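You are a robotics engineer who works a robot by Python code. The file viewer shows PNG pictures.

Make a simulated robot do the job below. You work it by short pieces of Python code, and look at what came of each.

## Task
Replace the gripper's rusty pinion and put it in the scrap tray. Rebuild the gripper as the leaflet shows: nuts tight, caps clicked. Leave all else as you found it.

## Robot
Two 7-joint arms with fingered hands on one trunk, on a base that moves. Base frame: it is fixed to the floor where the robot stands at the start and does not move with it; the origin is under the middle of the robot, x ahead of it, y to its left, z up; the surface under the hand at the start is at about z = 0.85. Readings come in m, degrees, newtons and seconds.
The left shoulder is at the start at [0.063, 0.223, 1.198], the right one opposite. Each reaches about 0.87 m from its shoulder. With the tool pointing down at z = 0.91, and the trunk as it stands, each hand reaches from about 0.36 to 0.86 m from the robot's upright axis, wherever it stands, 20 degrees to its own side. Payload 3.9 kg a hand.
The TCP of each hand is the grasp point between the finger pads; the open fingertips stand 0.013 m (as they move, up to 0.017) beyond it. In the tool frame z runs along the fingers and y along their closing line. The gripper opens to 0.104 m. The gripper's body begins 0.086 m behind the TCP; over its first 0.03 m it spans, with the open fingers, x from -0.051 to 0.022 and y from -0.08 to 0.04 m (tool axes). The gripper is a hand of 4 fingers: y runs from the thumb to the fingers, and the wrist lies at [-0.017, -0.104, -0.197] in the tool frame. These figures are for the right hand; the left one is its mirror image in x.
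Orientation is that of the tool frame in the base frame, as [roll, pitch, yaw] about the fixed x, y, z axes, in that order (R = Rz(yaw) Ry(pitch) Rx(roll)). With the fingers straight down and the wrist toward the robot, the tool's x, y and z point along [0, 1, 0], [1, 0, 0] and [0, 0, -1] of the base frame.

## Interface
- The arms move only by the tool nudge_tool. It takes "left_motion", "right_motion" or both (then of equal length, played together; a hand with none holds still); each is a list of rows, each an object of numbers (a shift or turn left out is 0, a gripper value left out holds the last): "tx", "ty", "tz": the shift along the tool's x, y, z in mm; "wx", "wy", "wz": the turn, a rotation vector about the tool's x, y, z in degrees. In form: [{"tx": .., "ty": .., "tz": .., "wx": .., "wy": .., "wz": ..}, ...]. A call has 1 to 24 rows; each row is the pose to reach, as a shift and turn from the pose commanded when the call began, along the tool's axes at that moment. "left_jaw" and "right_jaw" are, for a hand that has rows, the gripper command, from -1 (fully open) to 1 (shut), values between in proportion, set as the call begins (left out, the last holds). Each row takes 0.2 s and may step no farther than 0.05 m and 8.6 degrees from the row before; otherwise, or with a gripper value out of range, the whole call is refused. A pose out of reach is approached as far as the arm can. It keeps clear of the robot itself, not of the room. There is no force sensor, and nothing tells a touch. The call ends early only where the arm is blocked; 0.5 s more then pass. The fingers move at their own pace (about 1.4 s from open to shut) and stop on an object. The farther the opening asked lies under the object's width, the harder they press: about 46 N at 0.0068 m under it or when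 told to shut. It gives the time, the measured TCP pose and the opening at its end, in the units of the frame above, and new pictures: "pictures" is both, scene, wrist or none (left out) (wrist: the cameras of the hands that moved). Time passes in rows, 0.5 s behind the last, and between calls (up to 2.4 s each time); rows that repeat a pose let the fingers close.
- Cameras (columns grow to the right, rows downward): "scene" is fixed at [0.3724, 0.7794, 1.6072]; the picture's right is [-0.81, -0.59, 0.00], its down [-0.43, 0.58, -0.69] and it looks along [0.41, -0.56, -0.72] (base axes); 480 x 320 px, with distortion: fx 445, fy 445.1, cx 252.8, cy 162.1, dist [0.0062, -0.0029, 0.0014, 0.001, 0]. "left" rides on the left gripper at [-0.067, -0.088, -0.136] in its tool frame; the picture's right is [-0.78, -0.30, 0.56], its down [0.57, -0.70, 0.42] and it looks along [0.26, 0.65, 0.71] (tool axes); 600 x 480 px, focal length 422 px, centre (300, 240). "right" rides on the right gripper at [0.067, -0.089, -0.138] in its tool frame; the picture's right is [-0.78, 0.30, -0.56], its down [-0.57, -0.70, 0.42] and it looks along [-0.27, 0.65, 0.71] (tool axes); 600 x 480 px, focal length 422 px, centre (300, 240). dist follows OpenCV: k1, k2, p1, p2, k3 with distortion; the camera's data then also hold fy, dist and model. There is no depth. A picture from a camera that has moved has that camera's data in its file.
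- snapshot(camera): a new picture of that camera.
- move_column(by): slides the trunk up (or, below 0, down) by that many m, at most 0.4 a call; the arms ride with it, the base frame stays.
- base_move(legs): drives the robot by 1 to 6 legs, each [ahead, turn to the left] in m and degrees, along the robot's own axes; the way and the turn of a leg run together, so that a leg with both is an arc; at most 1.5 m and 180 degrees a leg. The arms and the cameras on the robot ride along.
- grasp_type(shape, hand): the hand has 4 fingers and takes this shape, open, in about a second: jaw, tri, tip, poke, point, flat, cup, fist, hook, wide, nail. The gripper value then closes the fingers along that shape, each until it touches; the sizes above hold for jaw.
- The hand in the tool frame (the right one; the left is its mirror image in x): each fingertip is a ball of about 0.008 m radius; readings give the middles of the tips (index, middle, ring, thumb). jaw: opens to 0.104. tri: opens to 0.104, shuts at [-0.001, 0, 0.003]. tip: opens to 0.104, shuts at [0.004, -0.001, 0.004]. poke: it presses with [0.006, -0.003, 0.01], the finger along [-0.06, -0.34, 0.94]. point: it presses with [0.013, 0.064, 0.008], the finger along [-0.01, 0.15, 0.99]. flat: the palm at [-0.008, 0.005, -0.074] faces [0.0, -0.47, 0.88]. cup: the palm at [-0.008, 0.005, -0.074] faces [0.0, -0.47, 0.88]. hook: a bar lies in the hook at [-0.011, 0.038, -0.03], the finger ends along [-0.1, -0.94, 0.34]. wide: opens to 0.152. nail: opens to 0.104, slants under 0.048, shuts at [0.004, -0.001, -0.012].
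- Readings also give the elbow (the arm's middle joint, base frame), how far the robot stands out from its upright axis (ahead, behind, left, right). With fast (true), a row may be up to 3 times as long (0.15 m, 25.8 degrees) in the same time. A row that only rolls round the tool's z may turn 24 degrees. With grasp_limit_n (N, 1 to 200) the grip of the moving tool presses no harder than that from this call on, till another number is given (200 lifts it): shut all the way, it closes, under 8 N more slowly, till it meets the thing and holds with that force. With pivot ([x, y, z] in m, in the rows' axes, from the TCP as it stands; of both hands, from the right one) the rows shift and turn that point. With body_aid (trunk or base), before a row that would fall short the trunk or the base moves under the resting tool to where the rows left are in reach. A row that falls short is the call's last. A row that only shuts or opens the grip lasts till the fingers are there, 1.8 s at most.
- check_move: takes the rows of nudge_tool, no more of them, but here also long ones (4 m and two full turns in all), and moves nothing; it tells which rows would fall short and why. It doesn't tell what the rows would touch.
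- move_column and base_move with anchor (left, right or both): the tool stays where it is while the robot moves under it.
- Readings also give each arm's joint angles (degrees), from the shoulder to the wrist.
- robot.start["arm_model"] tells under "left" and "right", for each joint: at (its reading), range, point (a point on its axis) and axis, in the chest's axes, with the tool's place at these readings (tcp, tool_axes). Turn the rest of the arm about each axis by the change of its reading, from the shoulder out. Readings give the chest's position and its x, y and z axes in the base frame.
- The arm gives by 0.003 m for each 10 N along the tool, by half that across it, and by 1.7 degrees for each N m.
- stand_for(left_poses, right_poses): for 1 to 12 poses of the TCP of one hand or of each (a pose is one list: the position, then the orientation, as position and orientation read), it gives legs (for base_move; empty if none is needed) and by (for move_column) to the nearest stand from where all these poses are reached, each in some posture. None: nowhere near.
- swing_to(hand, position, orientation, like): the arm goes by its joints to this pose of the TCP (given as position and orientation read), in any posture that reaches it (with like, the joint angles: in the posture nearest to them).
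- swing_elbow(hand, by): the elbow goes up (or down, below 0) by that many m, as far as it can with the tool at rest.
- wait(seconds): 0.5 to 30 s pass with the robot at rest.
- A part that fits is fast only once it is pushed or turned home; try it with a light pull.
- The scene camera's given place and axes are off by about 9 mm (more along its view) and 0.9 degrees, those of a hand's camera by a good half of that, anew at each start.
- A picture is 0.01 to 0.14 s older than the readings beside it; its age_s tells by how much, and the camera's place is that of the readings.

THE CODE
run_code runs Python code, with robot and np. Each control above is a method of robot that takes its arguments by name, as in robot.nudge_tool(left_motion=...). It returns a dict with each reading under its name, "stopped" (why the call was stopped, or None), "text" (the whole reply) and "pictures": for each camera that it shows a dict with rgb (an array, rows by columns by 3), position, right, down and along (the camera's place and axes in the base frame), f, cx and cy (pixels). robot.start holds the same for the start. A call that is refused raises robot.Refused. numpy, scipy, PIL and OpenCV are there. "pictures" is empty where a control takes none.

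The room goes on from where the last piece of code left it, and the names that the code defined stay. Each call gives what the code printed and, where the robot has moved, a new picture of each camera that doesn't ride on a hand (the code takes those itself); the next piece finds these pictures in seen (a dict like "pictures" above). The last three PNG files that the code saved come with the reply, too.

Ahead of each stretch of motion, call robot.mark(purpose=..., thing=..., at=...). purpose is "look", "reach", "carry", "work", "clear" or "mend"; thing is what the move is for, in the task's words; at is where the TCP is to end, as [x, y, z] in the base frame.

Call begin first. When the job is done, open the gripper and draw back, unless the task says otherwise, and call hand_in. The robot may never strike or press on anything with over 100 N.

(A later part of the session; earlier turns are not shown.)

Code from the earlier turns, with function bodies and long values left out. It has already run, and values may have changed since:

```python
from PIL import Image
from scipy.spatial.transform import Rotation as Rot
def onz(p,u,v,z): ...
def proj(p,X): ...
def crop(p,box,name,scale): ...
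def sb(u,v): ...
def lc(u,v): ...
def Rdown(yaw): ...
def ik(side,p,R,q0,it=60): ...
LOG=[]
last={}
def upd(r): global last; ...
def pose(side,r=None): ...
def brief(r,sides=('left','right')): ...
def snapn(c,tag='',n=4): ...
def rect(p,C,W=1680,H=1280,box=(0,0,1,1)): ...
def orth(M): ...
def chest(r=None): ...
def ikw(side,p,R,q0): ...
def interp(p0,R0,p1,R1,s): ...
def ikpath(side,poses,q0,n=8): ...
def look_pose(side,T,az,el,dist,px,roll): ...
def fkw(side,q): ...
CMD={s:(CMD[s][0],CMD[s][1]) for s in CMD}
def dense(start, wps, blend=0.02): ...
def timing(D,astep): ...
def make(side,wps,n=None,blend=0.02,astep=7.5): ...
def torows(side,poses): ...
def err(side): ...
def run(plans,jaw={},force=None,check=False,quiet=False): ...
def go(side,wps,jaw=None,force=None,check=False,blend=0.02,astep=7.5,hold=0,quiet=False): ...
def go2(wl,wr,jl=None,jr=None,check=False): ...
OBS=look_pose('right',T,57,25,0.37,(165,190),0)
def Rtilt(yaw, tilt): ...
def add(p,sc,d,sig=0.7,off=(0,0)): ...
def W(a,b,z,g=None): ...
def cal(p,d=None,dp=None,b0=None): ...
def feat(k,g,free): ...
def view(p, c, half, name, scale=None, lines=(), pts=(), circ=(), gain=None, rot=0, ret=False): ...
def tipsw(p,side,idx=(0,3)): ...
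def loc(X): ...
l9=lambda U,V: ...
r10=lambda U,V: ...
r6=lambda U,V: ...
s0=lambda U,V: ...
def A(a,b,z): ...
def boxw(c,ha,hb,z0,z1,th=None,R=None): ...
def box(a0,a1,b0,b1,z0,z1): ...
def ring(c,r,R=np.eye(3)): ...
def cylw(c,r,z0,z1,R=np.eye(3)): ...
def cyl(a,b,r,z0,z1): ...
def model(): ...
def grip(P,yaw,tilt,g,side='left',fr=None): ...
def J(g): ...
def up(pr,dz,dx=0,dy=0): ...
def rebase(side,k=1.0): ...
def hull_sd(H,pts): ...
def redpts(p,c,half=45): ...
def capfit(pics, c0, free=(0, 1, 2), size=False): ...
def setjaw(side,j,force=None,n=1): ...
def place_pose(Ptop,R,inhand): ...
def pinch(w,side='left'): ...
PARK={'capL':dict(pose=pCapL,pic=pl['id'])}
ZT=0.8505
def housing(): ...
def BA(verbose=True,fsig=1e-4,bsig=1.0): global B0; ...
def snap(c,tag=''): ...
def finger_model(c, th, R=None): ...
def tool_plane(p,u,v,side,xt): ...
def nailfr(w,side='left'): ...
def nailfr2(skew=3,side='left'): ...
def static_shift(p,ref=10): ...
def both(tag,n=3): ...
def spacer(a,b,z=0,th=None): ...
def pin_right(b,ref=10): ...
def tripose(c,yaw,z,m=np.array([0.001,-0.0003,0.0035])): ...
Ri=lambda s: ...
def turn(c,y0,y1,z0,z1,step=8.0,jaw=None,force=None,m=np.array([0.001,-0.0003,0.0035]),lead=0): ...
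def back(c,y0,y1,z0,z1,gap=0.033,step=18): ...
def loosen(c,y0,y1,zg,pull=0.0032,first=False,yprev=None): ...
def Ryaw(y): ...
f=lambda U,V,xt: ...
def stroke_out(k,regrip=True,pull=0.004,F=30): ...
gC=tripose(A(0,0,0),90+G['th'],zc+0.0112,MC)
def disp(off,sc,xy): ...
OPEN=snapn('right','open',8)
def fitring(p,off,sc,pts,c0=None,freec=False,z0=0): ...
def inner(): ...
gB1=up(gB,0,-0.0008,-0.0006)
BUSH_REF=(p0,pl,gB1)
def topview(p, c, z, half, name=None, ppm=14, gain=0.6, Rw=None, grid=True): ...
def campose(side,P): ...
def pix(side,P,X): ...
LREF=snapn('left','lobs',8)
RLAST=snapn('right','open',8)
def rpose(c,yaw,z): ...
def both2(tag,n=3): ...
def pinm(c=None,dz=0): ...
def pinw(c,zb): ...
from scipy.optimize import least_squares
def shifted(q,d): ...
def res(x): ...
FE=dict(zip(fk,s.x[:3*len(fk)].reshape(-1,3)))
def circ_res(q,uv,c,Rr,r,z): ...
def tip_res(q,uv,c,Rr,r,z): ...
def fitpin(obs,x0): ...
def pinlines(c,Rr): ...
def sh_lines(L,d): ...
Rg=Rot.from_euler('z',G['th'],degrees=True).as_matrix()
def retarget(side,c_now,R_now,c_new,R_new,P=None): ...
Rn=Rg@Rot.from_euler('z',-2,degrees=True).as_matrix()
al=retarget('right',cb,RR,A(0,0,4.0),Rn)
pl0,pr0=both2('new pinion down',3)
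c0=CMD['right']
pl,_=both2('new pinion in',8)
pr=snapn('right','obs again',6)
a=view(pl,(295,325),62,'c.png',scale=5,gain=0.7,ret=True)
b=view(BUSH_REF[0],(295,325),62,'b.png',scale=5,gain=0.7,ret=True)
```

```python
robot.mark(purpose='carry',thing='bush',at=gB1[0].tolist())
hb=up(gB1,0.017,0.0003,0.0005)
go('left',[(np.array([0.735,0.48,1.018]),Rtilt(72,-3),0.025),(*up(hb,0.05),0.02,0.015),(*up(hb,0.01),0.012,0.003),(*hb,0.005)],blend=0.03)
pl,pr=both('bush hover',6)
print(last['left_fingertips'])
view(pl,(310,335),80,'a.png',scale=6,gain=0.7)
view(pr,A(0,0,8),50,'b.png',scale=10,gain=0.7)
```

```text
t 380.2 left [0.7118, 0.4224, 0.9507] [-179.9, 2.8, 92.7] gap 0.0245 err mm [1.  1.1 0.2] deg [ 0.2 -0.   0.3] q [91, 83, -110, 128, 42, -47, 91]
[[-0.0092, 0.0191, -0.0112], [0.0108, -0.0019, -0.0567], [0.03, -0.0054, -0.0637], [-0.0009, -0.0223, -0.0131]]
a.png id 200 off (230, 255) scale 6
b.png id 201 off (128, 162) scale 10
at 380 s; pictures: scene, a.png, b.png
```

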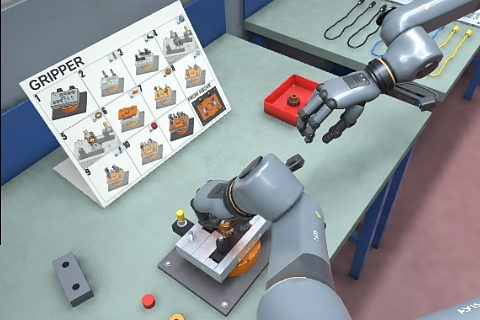

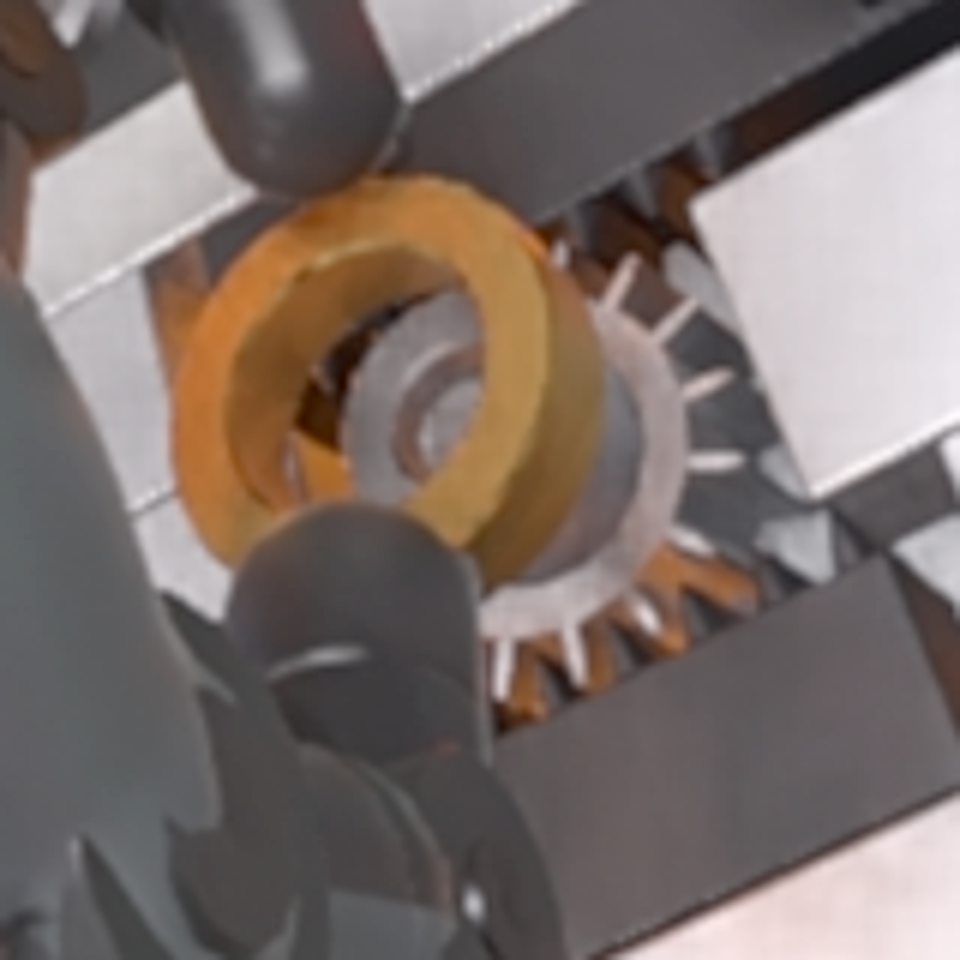

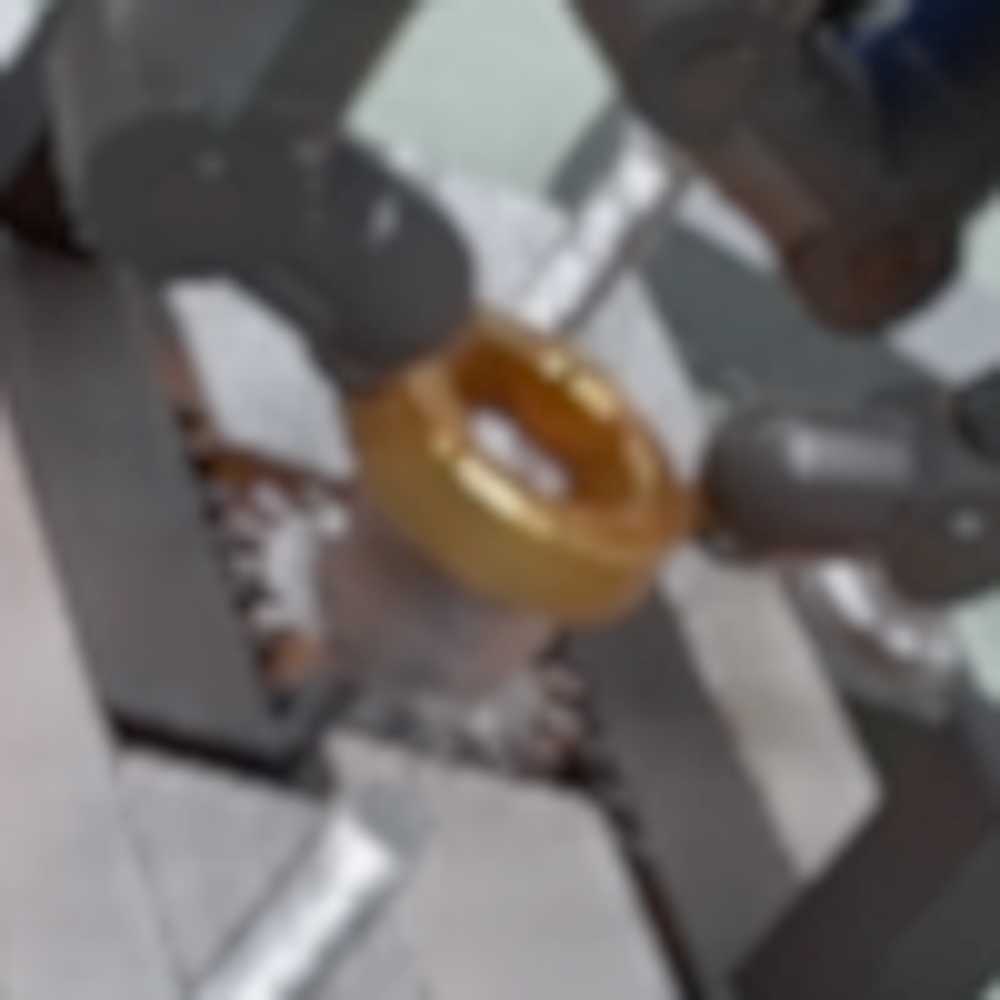

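```python
def Rtl(x): return Rg@Rot.from_rotvec([x[0],x[1],0],degrees=True).as_matrix()
def camfix(p,o,s,pts={},rings=(),sig=1.5):
    q0=cal(p)
    def res(d):
        q=shifted(q0,d);r=[]
        for k,xy in pts.items(): r+=list(proj(q,A(*(FE[k] if isinstance(k,str) else k)))-disp(o,s,xy))
        for c,rad,ps in rings: r+=circ_res(q,[np.array(disp(o,s,xy)) for xy in ps],c,np.eye(3),rad,0)
        return r+list(np.array(d)/sig*0.6)
    s_=least_squares(res,np.zeros(3),loss='soft_l1');print('cam',p['id'],s_.x.round(2),'rms',np.sqrt(np.mean(s_.fun**2)).round(2));return shifted(q0,s_.x),s_.x
o=(230,255)
qL,dL=camfix(pl,o,6,{'b+-':(690,205),'b--':(815,500),'rLi':(885,553)},[(A(0,0,3),10.1,[(340,430),(355,370),(400,315),(450,292),(350,490)]),(A(0,0,3),5.5,[(392,430),(410,380),(460,345),(410,480)]),(A(0,0,-9.2),13.7,[(610,308),(660,345),(688,400),(688,470),(665,540),(620,600),(560,632),(500,640)]),(A(0,0,-9.2),10.1,[(625,380),(643,440),(632,500),(590,555),(530,582)])])
qR=cal(pr)
bL={'to':[(172,440),(185,370),(225,290),(290,215),(360,178),(420,175),(480,205),(530,265),(550,340),(540,420),(510,490),(470,550),(180,510),(230,570)],'ti':[(225,420),(240,340),(290,275),(350,243),(410,240),(460,280),(485,350),(475,420),(440,470),(245,490)],'bo':[(590,310),(605,380),(595,450),(560,530),(505,580)],'bi':[(297,410),(320,360),(370,315),(420,297),(455,290),(300,460)]}
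bR={'to':[(405,385),(470,318),(540,330),(620,385),(680,470),(695,520),(660,560),(590,555),(500,510),(430,440)],'ti':[(450,375),(480,345),(545,365),(610,420),(635,480),(600,510),(540,490),(470,420)],'bo':[(355,430),(370,490),(440,565),(520,612),(590,625),(635,605)]}
def res(x):
    c=A(*x[:3]);Rr=Rtl(x[3:5]);r=[]
    for q,o,s,ob in [(qL,(230,255),6,bL),(qR,(128,162),10,bR)]:
        for k,ps in ob.items(): r+=circ_res(q,[np.array(disp(o,s,p)) for p in ps],c,Rr,x[5] if k[1]=='o' else x[6],x[7] if k[0]=='t' else 0)
    return r
s=least_squares(res,[0,0,8,0,0,16,11,8],loss='soft_l1');xb=s.x;print(xb.round(2),np.sqrt(np.mean(s.fun**2)))
cB=A(*xb[:3]);RB=Rtl(xb[3:5])
L=[ring(cB+RB@[0,0,z/1000],r,RB) for z in(0,xb[7]) for r in xb[5:7]]+pinm()
view(pl,(310,335),80,'a.png',scale=6,gain=0.7,lines=sh_lines(L,dL))
view(pr,A(0,0,8),50,'b.png',scale=10,gain=0.7,lines=L)
```

```text
cam 200 [-0.51 -0.19 -0.87] rms 0.83
[-1.16  1.32  7.25  2.    1.53 15.65 10.58  8.56] 0.8350251146820358
a.png id 200 off (230, 255) scale 6
b.png id 201 off (128, 162) scale 10
at 380 s; pictures: a.png, b.png
```

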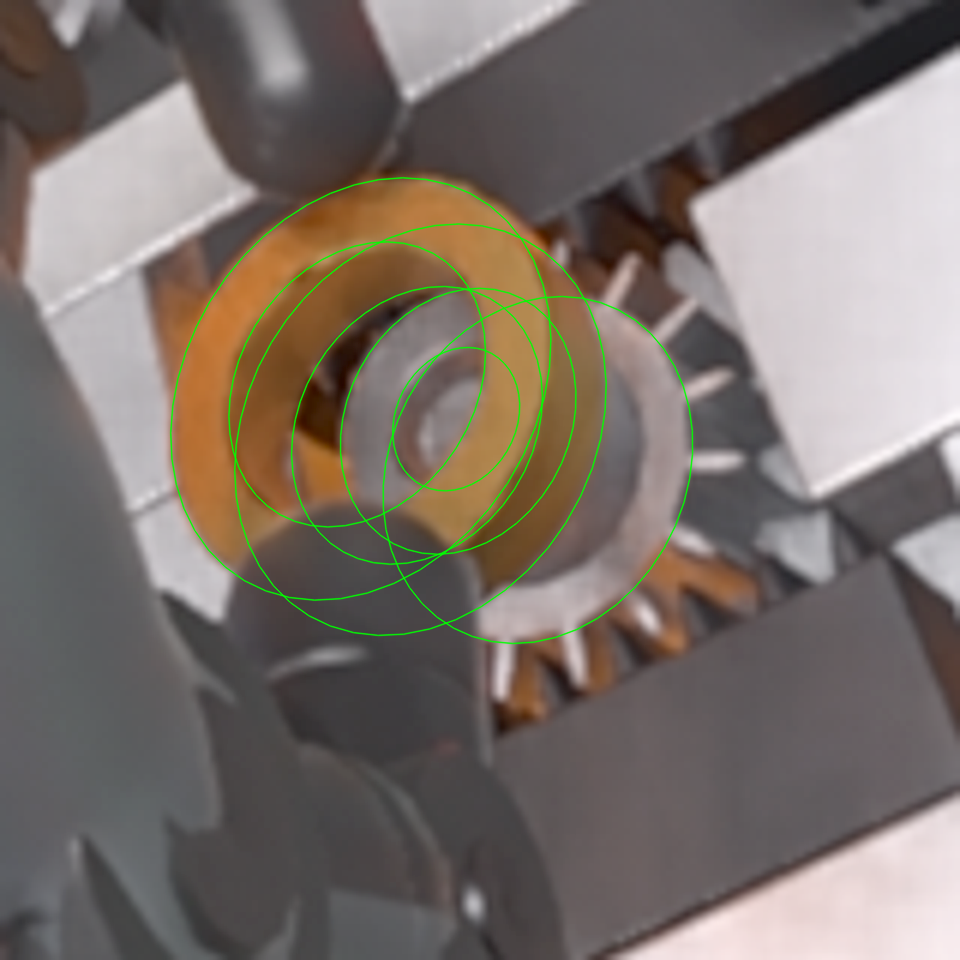

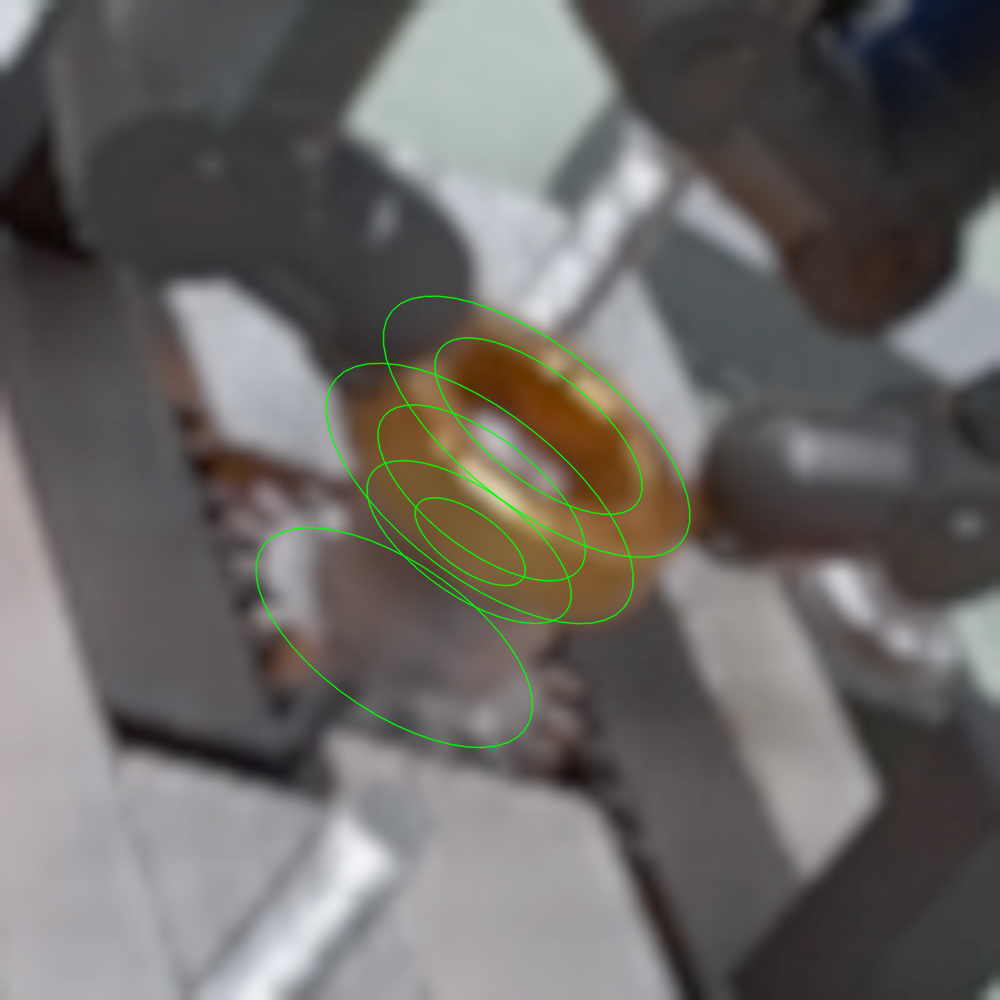

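```python
al=retarget('left',cB+[0.0003,0,0],RB,A(0,0,6.0),Rg)
go('left',[(*al,0.003)],astep=3)
go('left',[(*up(al,-0.008),0.002)])
pl,pr=both('bush entering',4)
print(last['left_fingertips'])
view(pl,(310,335),80,'a.png',scale=6,gain=0.7)
view(pr,A(0,0,4),50,'b.png',scale=10,gain=0.7,lines=[ring(A(0,0,-2),15.7),ring(A(0,0,6.6),15.7)])
```

```text
t 380.8 left [0.7104, 0.4213, 0.9487] [178.6, 4.9, 92.4] gap 0.0245 err mm [-1.2  1.2 -0.4] deg [ 0.2 -0.1  0.1] q [89, 84, -110, 129, 38, -45, 93]
t 382.2 left [0.7109, 0.4218, 0.9414] [178.8, 4.8, 92.5] gap 0.0247 err mm [-0.7  1.7  0.3] deg [0.3 0.1 0.2] q [88, 84, -110, 128, 37, -45, 94]
[[-0.0092, 0.0191, -0.0112], [0.0108, -0.0019, -0.0567], [0.03, -0.0054, -0.0637], [-0.0012, -0.0209, -0.0135]]
a.png id 202 off (230, 255) scale 6
b.png id 203 off (126, 165) scale 10
at 382 s; pictures: scene, a.png, b.png
```

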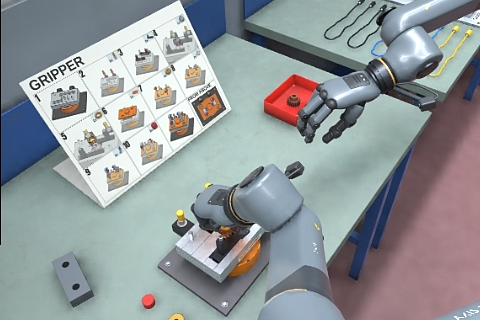

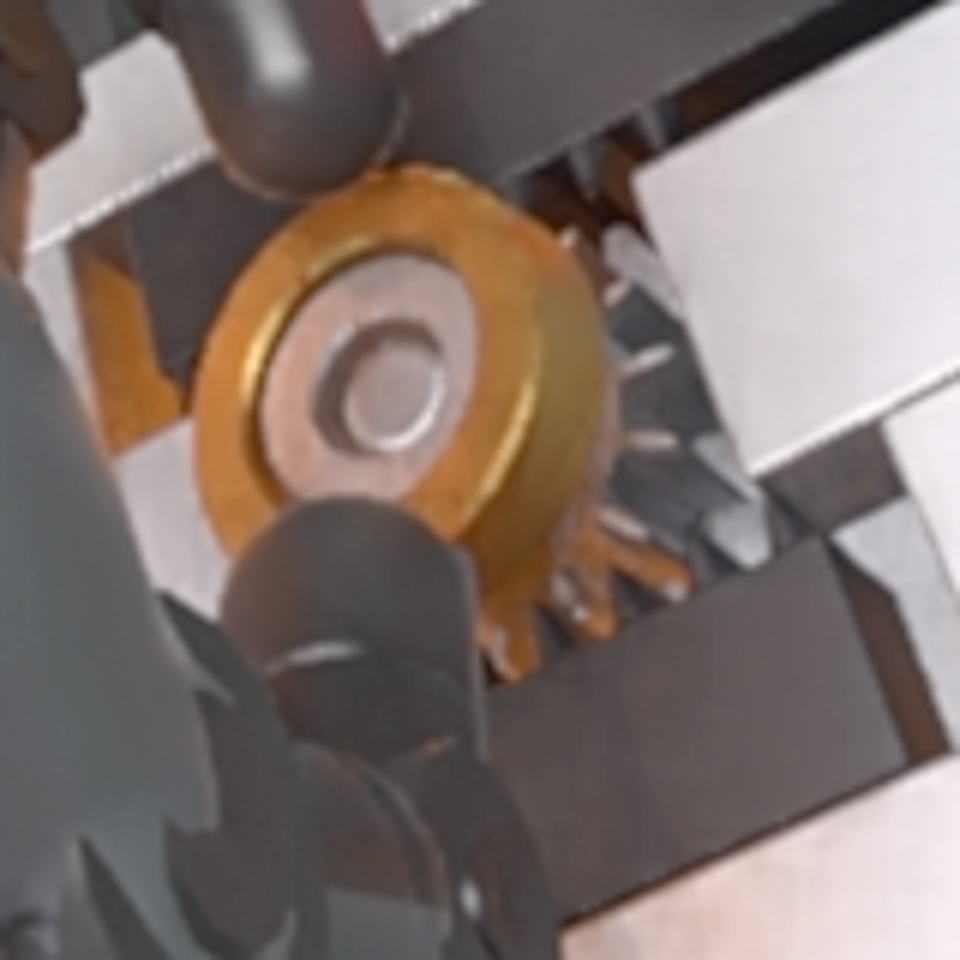

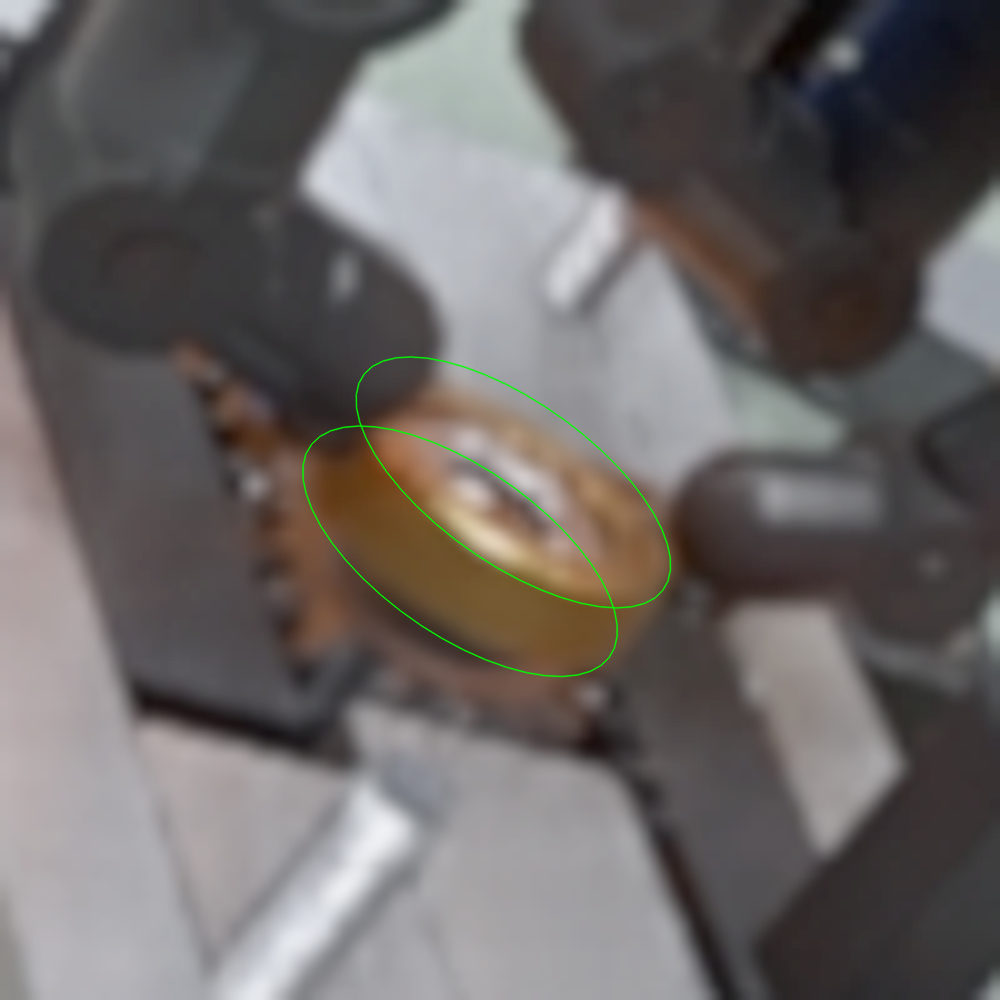

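```python
go('left',[(*up(al,-0.0140,0,-0.0004),0.002)])
pl0,pr0=both('bush down',3)
robot.mark(purpose='clear',thing='bush',at=up(al,0.05)[0].tolist())
go('left',[(*up(al,-0.0130,0,-0.0004),0.002)],jaw=J(0.040),hold=1)
pl,pr=both('bush released',4)
print(last['left_fingertips'])
a=view(pl0,(300,325),70,'a.png',scale=4,gain=0.7,ret=True);b=view(pl,(300,325),70,'a.png',scale=4,gain=0.7,ret=True);Image.fromarray(np.hstack([a,b])).save('a.png')
a=view(pr,A(0,0,-4),40,'b.png',scale=8,gain=0.7,ret=True);b=view(LOG[157],A(0,0,-4),40,'b.png',scale=8,gain=0.7,ret=True);Image.fromarray(np.hstack([a,b])).save('b.png')
```

```text
t 383.5 left [0.7107, 0.4206, 0.9367] [178.6, 4.9, 92.5] gap 0.0247 err mm [-0.9  0.9  1.6] deg [ 0.2 -0.1  0.2] q [87, 83, -110, 127, 36, -44, 95]
t 384.4 left [0.7125, 0.4208, 0.935] [178.7, 4.8, 92.5] gap 0.0331 err mm [ 0.9  1.1 -1.1] deg [ 0.3 -0.   0.2] q [87, 83, -110, 127, 36, -44, 95]
[[-0.0089, 0.0229, -0.0107], [0.0107, -0.0039, -0.0563], [0.03, -0.0054, -0.0637], [0.0001, -0.0247, -0.0143]]
a.png id 204 off (230, 255) scale 4
a.png id 206 off (230, 255) scale 4
b.png id 207 off (131, 182) scale 8
b.png id 157 off (130, 181) scale 8
at 384 s; pictures: scene, a.png, b.png
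```

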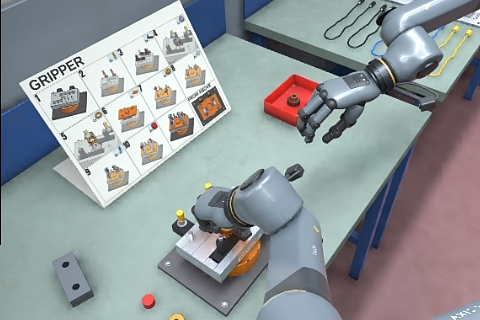

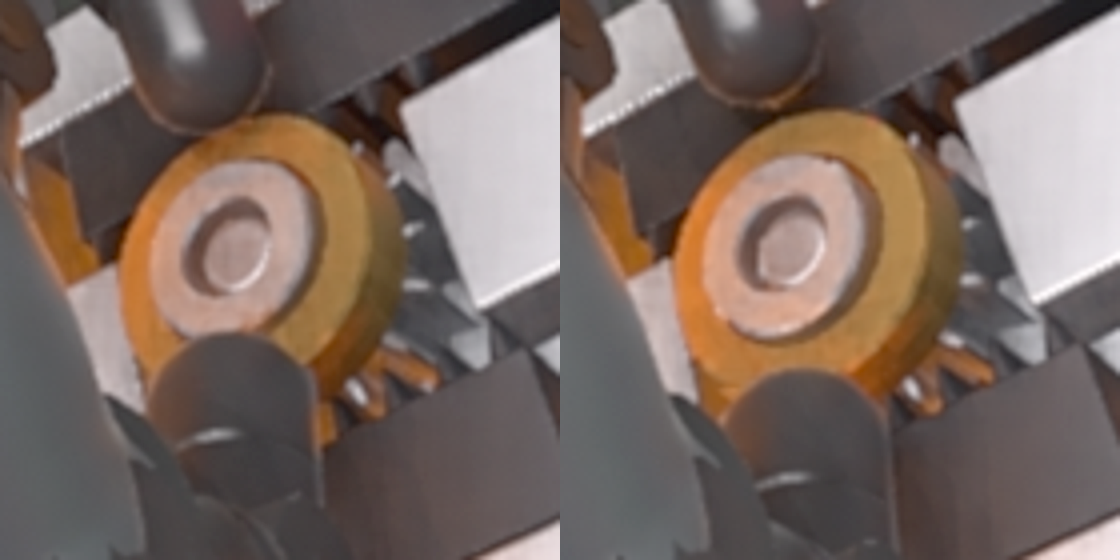

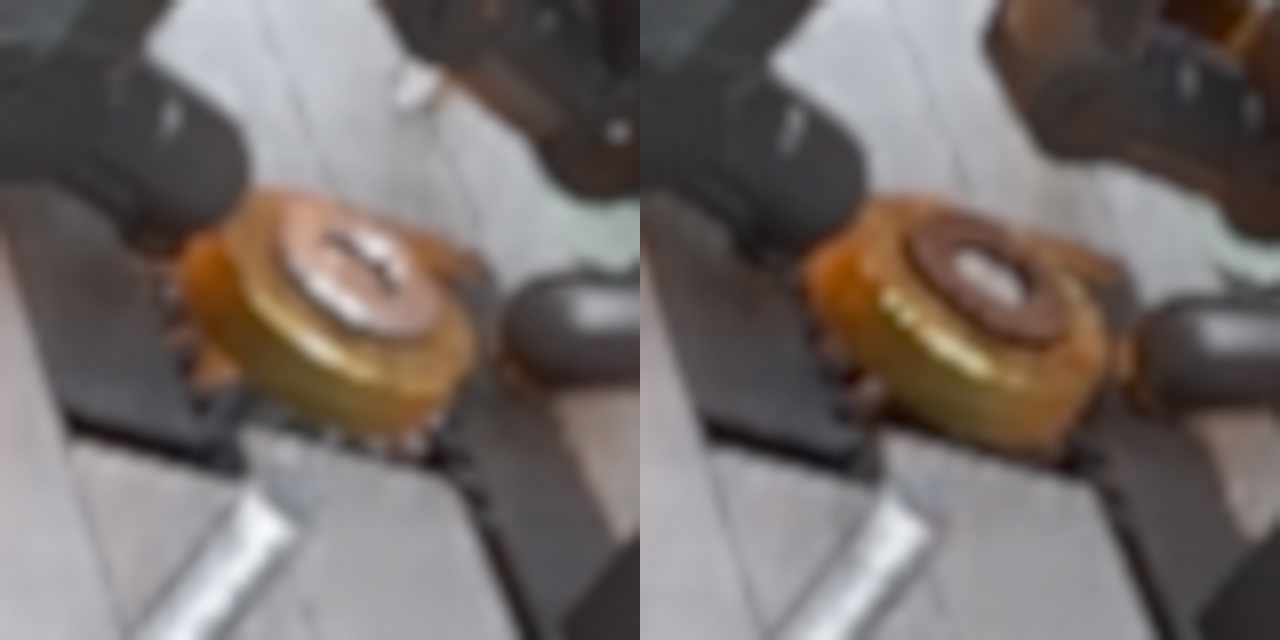

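```python
c0=CMD['left'];gCp=PARK['cover']['cmd']
robot.mark(purpose='reach',thing='cover',at=gCp[0].tolist())
go('left',[(*up(c0,0.075),0.015,0.015),(np.array([0.69,0.60,1.02]),gCp[1],0.04),(*up(gCp,0.12,0.005,-0.02),0.04),(*up(gCp,0.055),0.025)],blend=0.04)
upd(robot.grasp_type(shape='tri',hand='left'))
pl=snapn('left','cover above',4);pr=snapn('right','bush on',8);pin_right(pr);BUSHON=pr
a=view(pr,A(0,0,-4),40,'b.png',scale=8,gain=0.7,ret=True);b=view(OPEN,A(0,0,-4),40,'b.png',scale=8,gain=0.7,ret=True);Image.fromarray(np.hstack([a,b])).save('b.png')
def coverm(c,Rr):
    f=lambda P:[c+Rr@np.array(p)/1000 for p in P]
    L=[f([(52,84.5,0),(-52,84.5,0),(-52,-84.5,0),(52,-84.5,0),(52,84.5,0)]),ring(c+Rr@[0,0,0.012],21,Rr),ring(c,21,Rr)]
    for s in(1,-1):
        L.append(ring(c+Rr@np.array([33.7*s,60*s,0])/1000,4.7,Rr))
    return L
cC=np.array([0.6285,0.8535,ZT+0.0075])
view(pl,(300,240),(300,240),'a.png',scale=2,lines=coverm(cC,Rg))
```

```text
t 388.7 left [0.6273, 0.8493, 0.9253] [-179.8, 0.2, 89.2] gap 0.0398 err mm [-0.7 -0.7  0.5] deg [-0.2  0.2 -0.2] q [92, 109, -122, 88, 130, -27, -29]
b.png id 209 off (131, 182) scale 8
b.png id 153 off (131, 181) scale 8
a.png id 208 off (0, 0) scale 2
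at 396 s; pictures: scene, b.png, a.png
```

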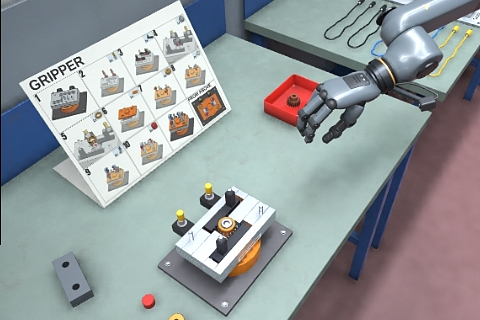

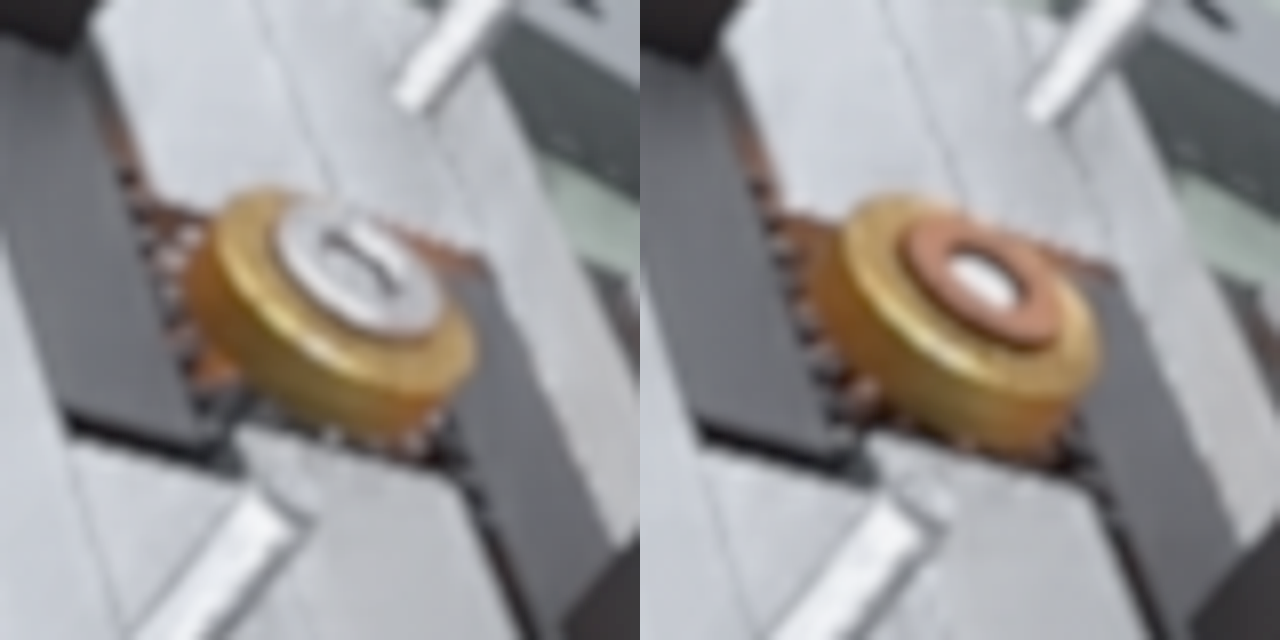

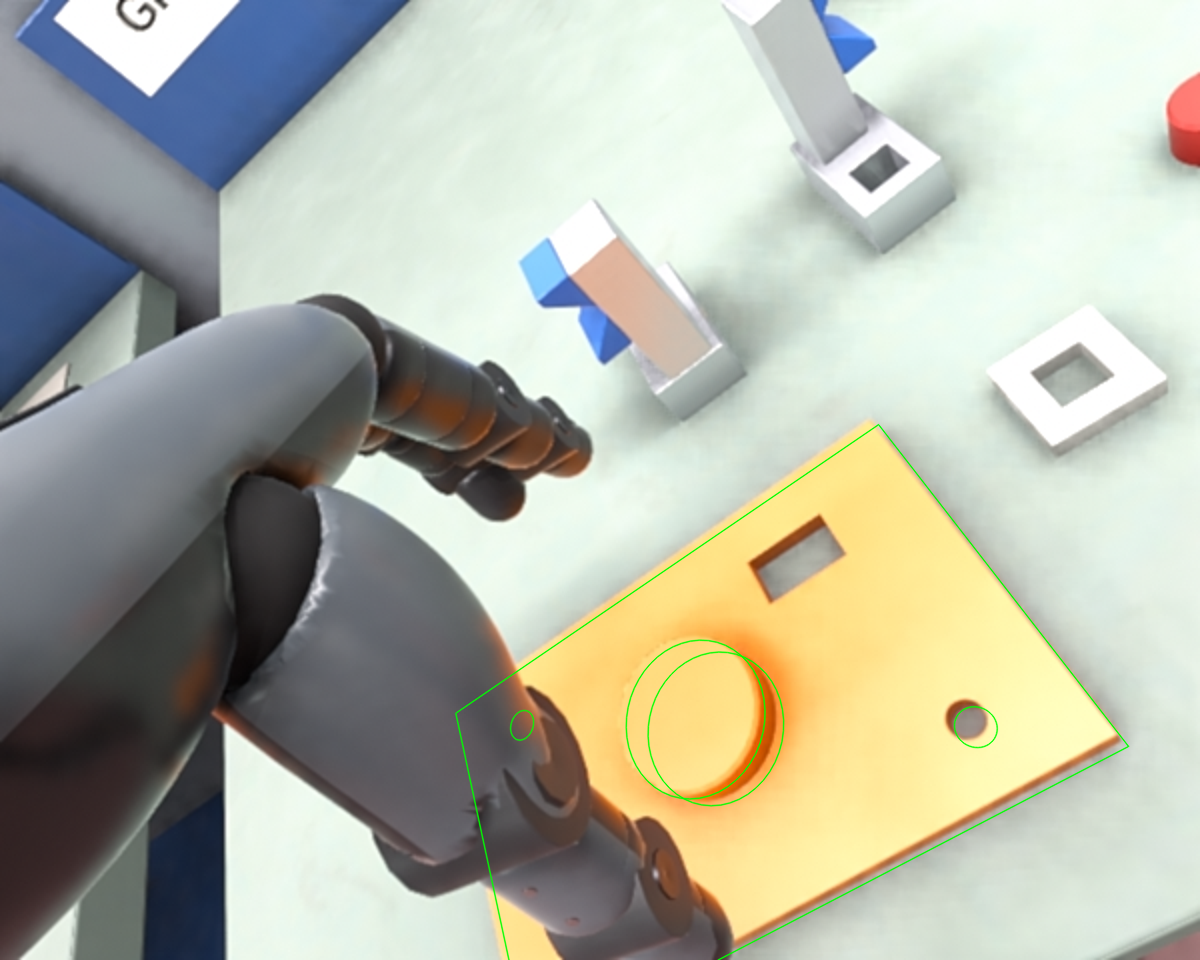

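```python
def cover_on(p,pts,z):
    q=cal(p);return {k:onz(q,*disp((0,0),2,xy),z) for k,xy in pts.items()}
# cover features in its own frame, from the picture taken when it sat on the housing
view(LOG[143],(300,240),(300,240),'b.png',scale=2)
W=cover_on(pl,{'c+':(871,419),'c-':(1119,735),'h':(966,719),'s1':(821,516),'s2':(846,554),'s3':(771,602),'s4':(750,563)},ZT+0.0075)
W0=cover_on(LOG[147],{'c+':(812,315),'c-':(1098,674),'h':(908,658),'s1':(750,427),'s2':(776,470),'s3':(690,531),'s4':(667,486)},LOG[147]['poses']['left'][0][2]-0.0137)
print({k:loc(v)[:2].tolist() for k,v in W0.items()})
def rigid2(P,Qq):
    P=np.array(P);Qq=np.array(Qq);a=P-P.mean(0);b=Qq-Qq.mean(0);t=np.arctan2((a[:,0]*b[:,1]-a[:,1]*b[:,0]).sum(),(a*b).sum());R2=np.array([[np.cos(t),-np.sin(t)],[np.sin(t),np.cos(t)]]);c=Qq.mean(0)-R2@P.mean(0);return c,np.degrees(t),np.abs(P@R2.T+c-Qq).max()
CF={k:loc(v)[:2]/1000 for k,v in W0.items()}
print(rigid2([CF[k] for k in W],[W[k][:2] for k in W]), err('left'))
```

```text
b.png id 143 off (0, 0) scale 2
{'c+': [51.4, -84.8], 'c-': [-52.1, -84.4], 'h': [-33.5, -59.6], 's1': [34.2, -57.5], 's2': [19.4, -57.3], 's3': [19.2, -32.6], 's4': [34.4, -32.5]}
(array([0.6307, 0.8542]), np.float64(-0.03943171205779095), np.float64(0.00056891464279063)) (array([-0.7, -0.7,  1. ]), array([-0.0975,  0.2012, -0.1803]))
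at 396 s; pictures: b.png
```

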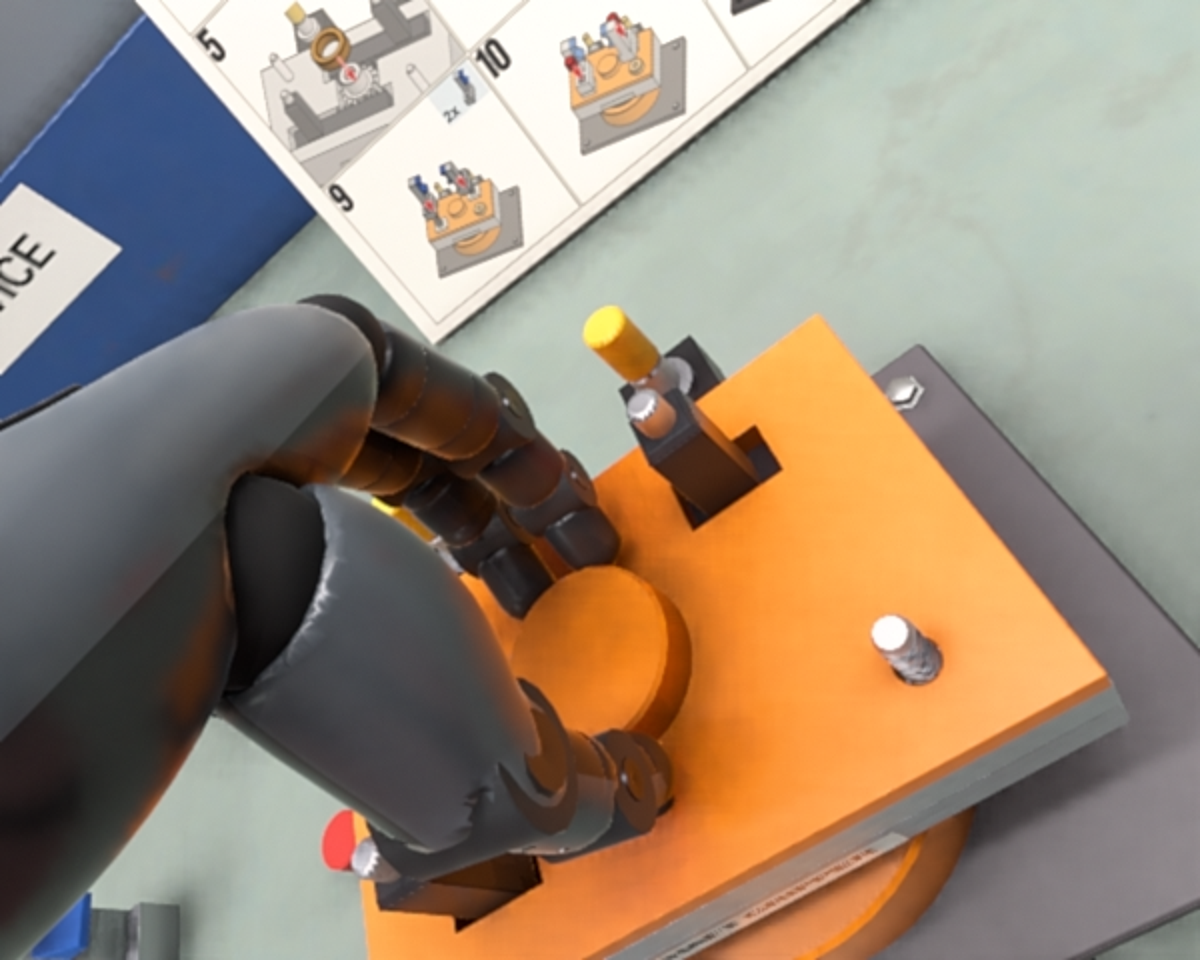

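```python
CF={'c+':(51.8,-84.6),'c-':(-51.8,-84.6),'h':(-33.6,-59.8),'s1':(34.3,-57.4),'s2':(19.3,-57.4),'s3':(19.3,-32.5),'s4':(34.3,-32.5),'t1':(-34.3,57.4),'t2':(-34.3,32.5)}
def coverfit(p,pts,o=(0,0),s=2,level=True,q=None):
    q=q or cal(p);x0,R0=p['poses']['left']
    def res(x):
        Rr=Rot.from_rotvec([0 if level else x[4],0 if level else x[5],0],degrees=True).as_matrix()@Rot.from_euler('z',x[3],degrees=True).as_matrix();c=x0+x[:3]/1000
        return np.r_[np.ravel([proj(q,c+Rr@np.r_[CF[k],0]/1000)-disp(o,s,xy) for k,xy in pts.items()]),x[4:]*0.01]
    r=least_squares(res,[0,0,-14,0,0,0]);print(p['id'],'cover-TCP',r.x.round(2),'rms',np.sqrt(np.mean(r.fun**2)).round(2),'c',(x0+r.x[:3]/1000).round(4),'cmd',p['cmd']['left'][0].round(4));return r.x
coverfit(LOG[143],{'c+':(817,314),'c-':(1109,675),'s1':(755,426),'s2':(783,470),'s3':(694,531),'t1':(458,932),'t2':(543,882)})
coverfit(LOG[147],{'c+':(812,315),'c-':(1098,674),'h':(908,658),'s1':(750,427),'s2':(776,470),'s3':(690,531),'s4':(667,486),'t1':(455,930),'t2':(538,881)})
coverfit(LOG[151],{'c+':(808,317),'c-':(1098,672),'h':(909,654),'s1':(747,427),'s2':(774,468),'s3':(687,530),'s4':(665,485),'t1':(456,934),'t2':(541,882)})
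coverfit(LOG[152],{'c+':(799,313),'c-':(1082,663),'h':(896,649),'s1':(739,423),'s2':(765,464),'s3':(679,526),'s4':(657,481),'t1':(448,926),'t2':(532,875)})
coverfit(pl,{'c+':(871,419),'c-':(1119,735),'h':(966,719),'s1':(821,516),'s2':(846,554),'s3':(771,602),'s4':(750,563)});
```

```text
143 cover-TCP [ -0.2   -1.48 -11.87  -0.95   0.     0.  ] rms 0.27 c [0.7102 0.4162 0.9425] cmd [0.711  0.4156 0.9554]
147 cover-TCP [  1.     0.07 -13.58  -0.88   0.     0.  ] rms 0.23 c [0.7111 0.4172 1.0024] cmd [0.711  0.4156 1.0154]
151 cover-TCP [  1.2    1.15 -12.39  -0.22   0.     0.  ] rms 0.66 c [0.63   0.853  0.8591] cmd [0.628  0.85   0.8698]
152 cover-TCP [  3.43   2.38 -12.78  -0.38   0.     0.  ] rms 0.38 c [0.6316 0.8536 0.858 ] cmd [0.628  0.85   0.8698]
208 cover-TCP [  2.76   4.83 -66.18  -0.27   0.     0.  ] rms 0.24 c [0.6301 0.8541 0.8596] cmd [0.628  0.85   0.9248]
at 396 s; pictures: none, as the robot has not moved
```

```python
gC2=(np.array([0.630,0.8532,0.8705]),Rdown(89.7))
robot.mark(purpose='reach',thing='cover',at=gC2[0].tolist())
go('left',[(*up(gC2,0.012),0.008),(*gC2,0.004)],jaw=J(0.0485),blend=0.002)
p0=snapn('left','cover open2',3)
print(last['left_fingertips'])
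view(p0,(300,240),(300,240),'a.png',scale=2,circ=tipsw(p0,'left',(0,1,3)))
```

```text
t 399.6 left [0.6299, 0.8528, 0.8715] [-179.9, 0.2, 89.8] gap 0.0489 err mm [-0.1 -0.4  1. ] deg [-0.2  0.1  0.1] q [81, 101, -120, 81, 147, -22, -43]
[[-0.0099, 0.032, 0.0037], [0.0105, 0.0314, 0.0035], [0.0295, -0.0076, -0.0539], [-0.0003, -0.0337, 0.0027]]
a.png id 210 off (0, 0) scale 2
at 400 s; pictures: scene, a.png
```

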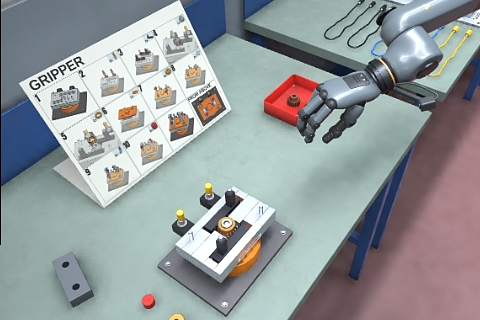

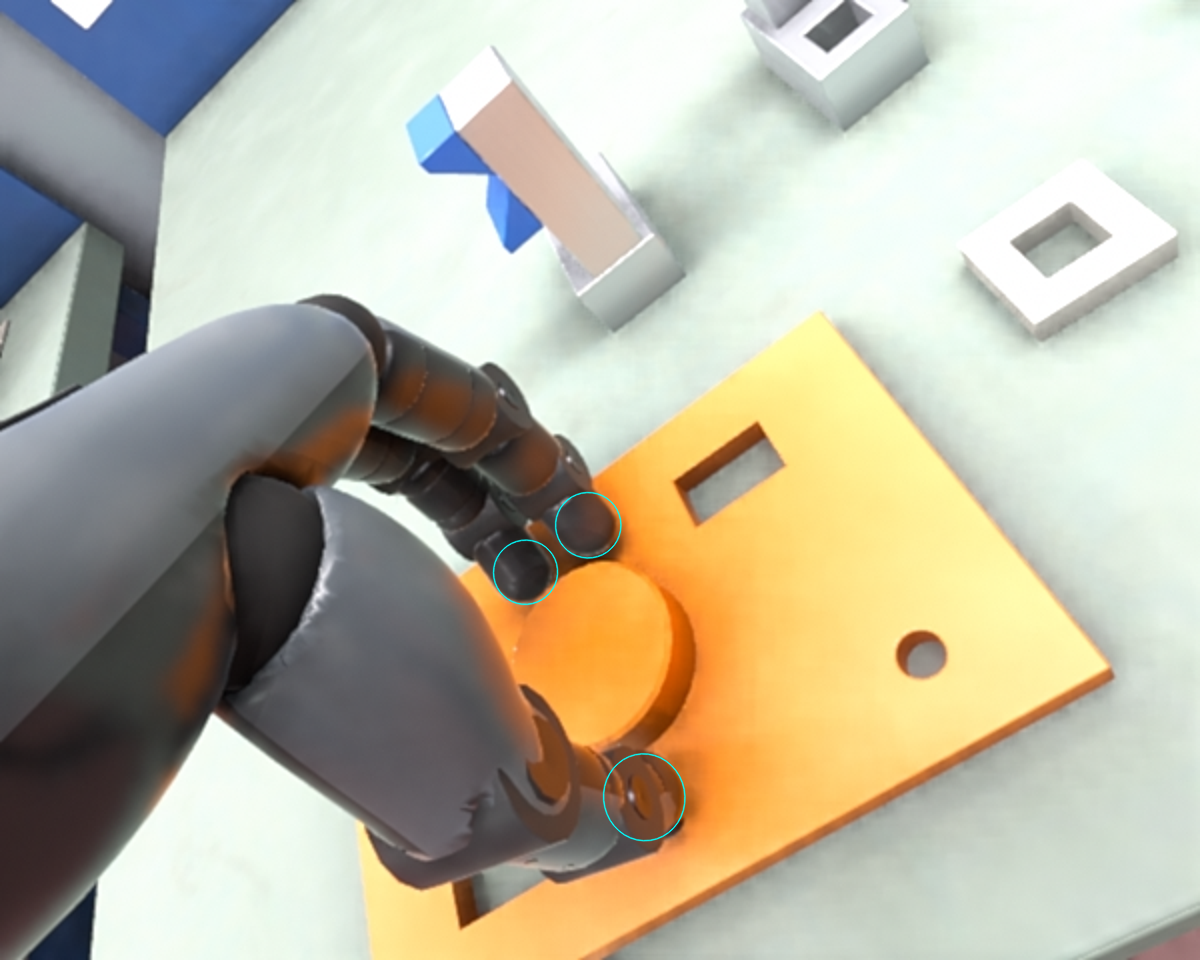

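```python
setjaw('left',1,force=30,n=4)
robot.mark(purpose='carry',thing='cover',at=gC[0].tolist())
go('left',[(*up(gC2,0.006),0.003),(*up(gC2,0.025),0.008)],blend=0.001)
p1=snapn('left','cover lifted2',3)
print(last['left_fingertips'])
view(p1,(300,240),(300,240),'a.png',scale=2)
```

```text
t 401.4 left [0.6296, 0.8533, 0.8713] [-179.9, 0.2, 89.8] gap 0.0302 err mm [-0.4  0.1  0.8] deg [-0.2  0.1  0.1] q [81, 101, -120, 81, 147, -22, -43]
  tips [-0.0087, 0.0248, 0.0039] [0.0012, -0.0268, 0.0035]
t 402.9 left [0.631, 0.8541, 0.895] [-179.9, 0.2, 89.8] gap 0.0299 err mm [ 1.   0.9 -0.5] deg [-0.2  0.1  0.1] q [86, 104, -121, 85, 138, -24, -35]
[[-0.0087, 0.0248, 0.0039], [0.0111, 0.0235, 0.0028], [0.0295, -0.005, -0.0644], [0.0004, -0.0269, 0.0028]]
a.png id 211 off (0, 0) scale 2
at 403 s; pictures: scene, a.png
```

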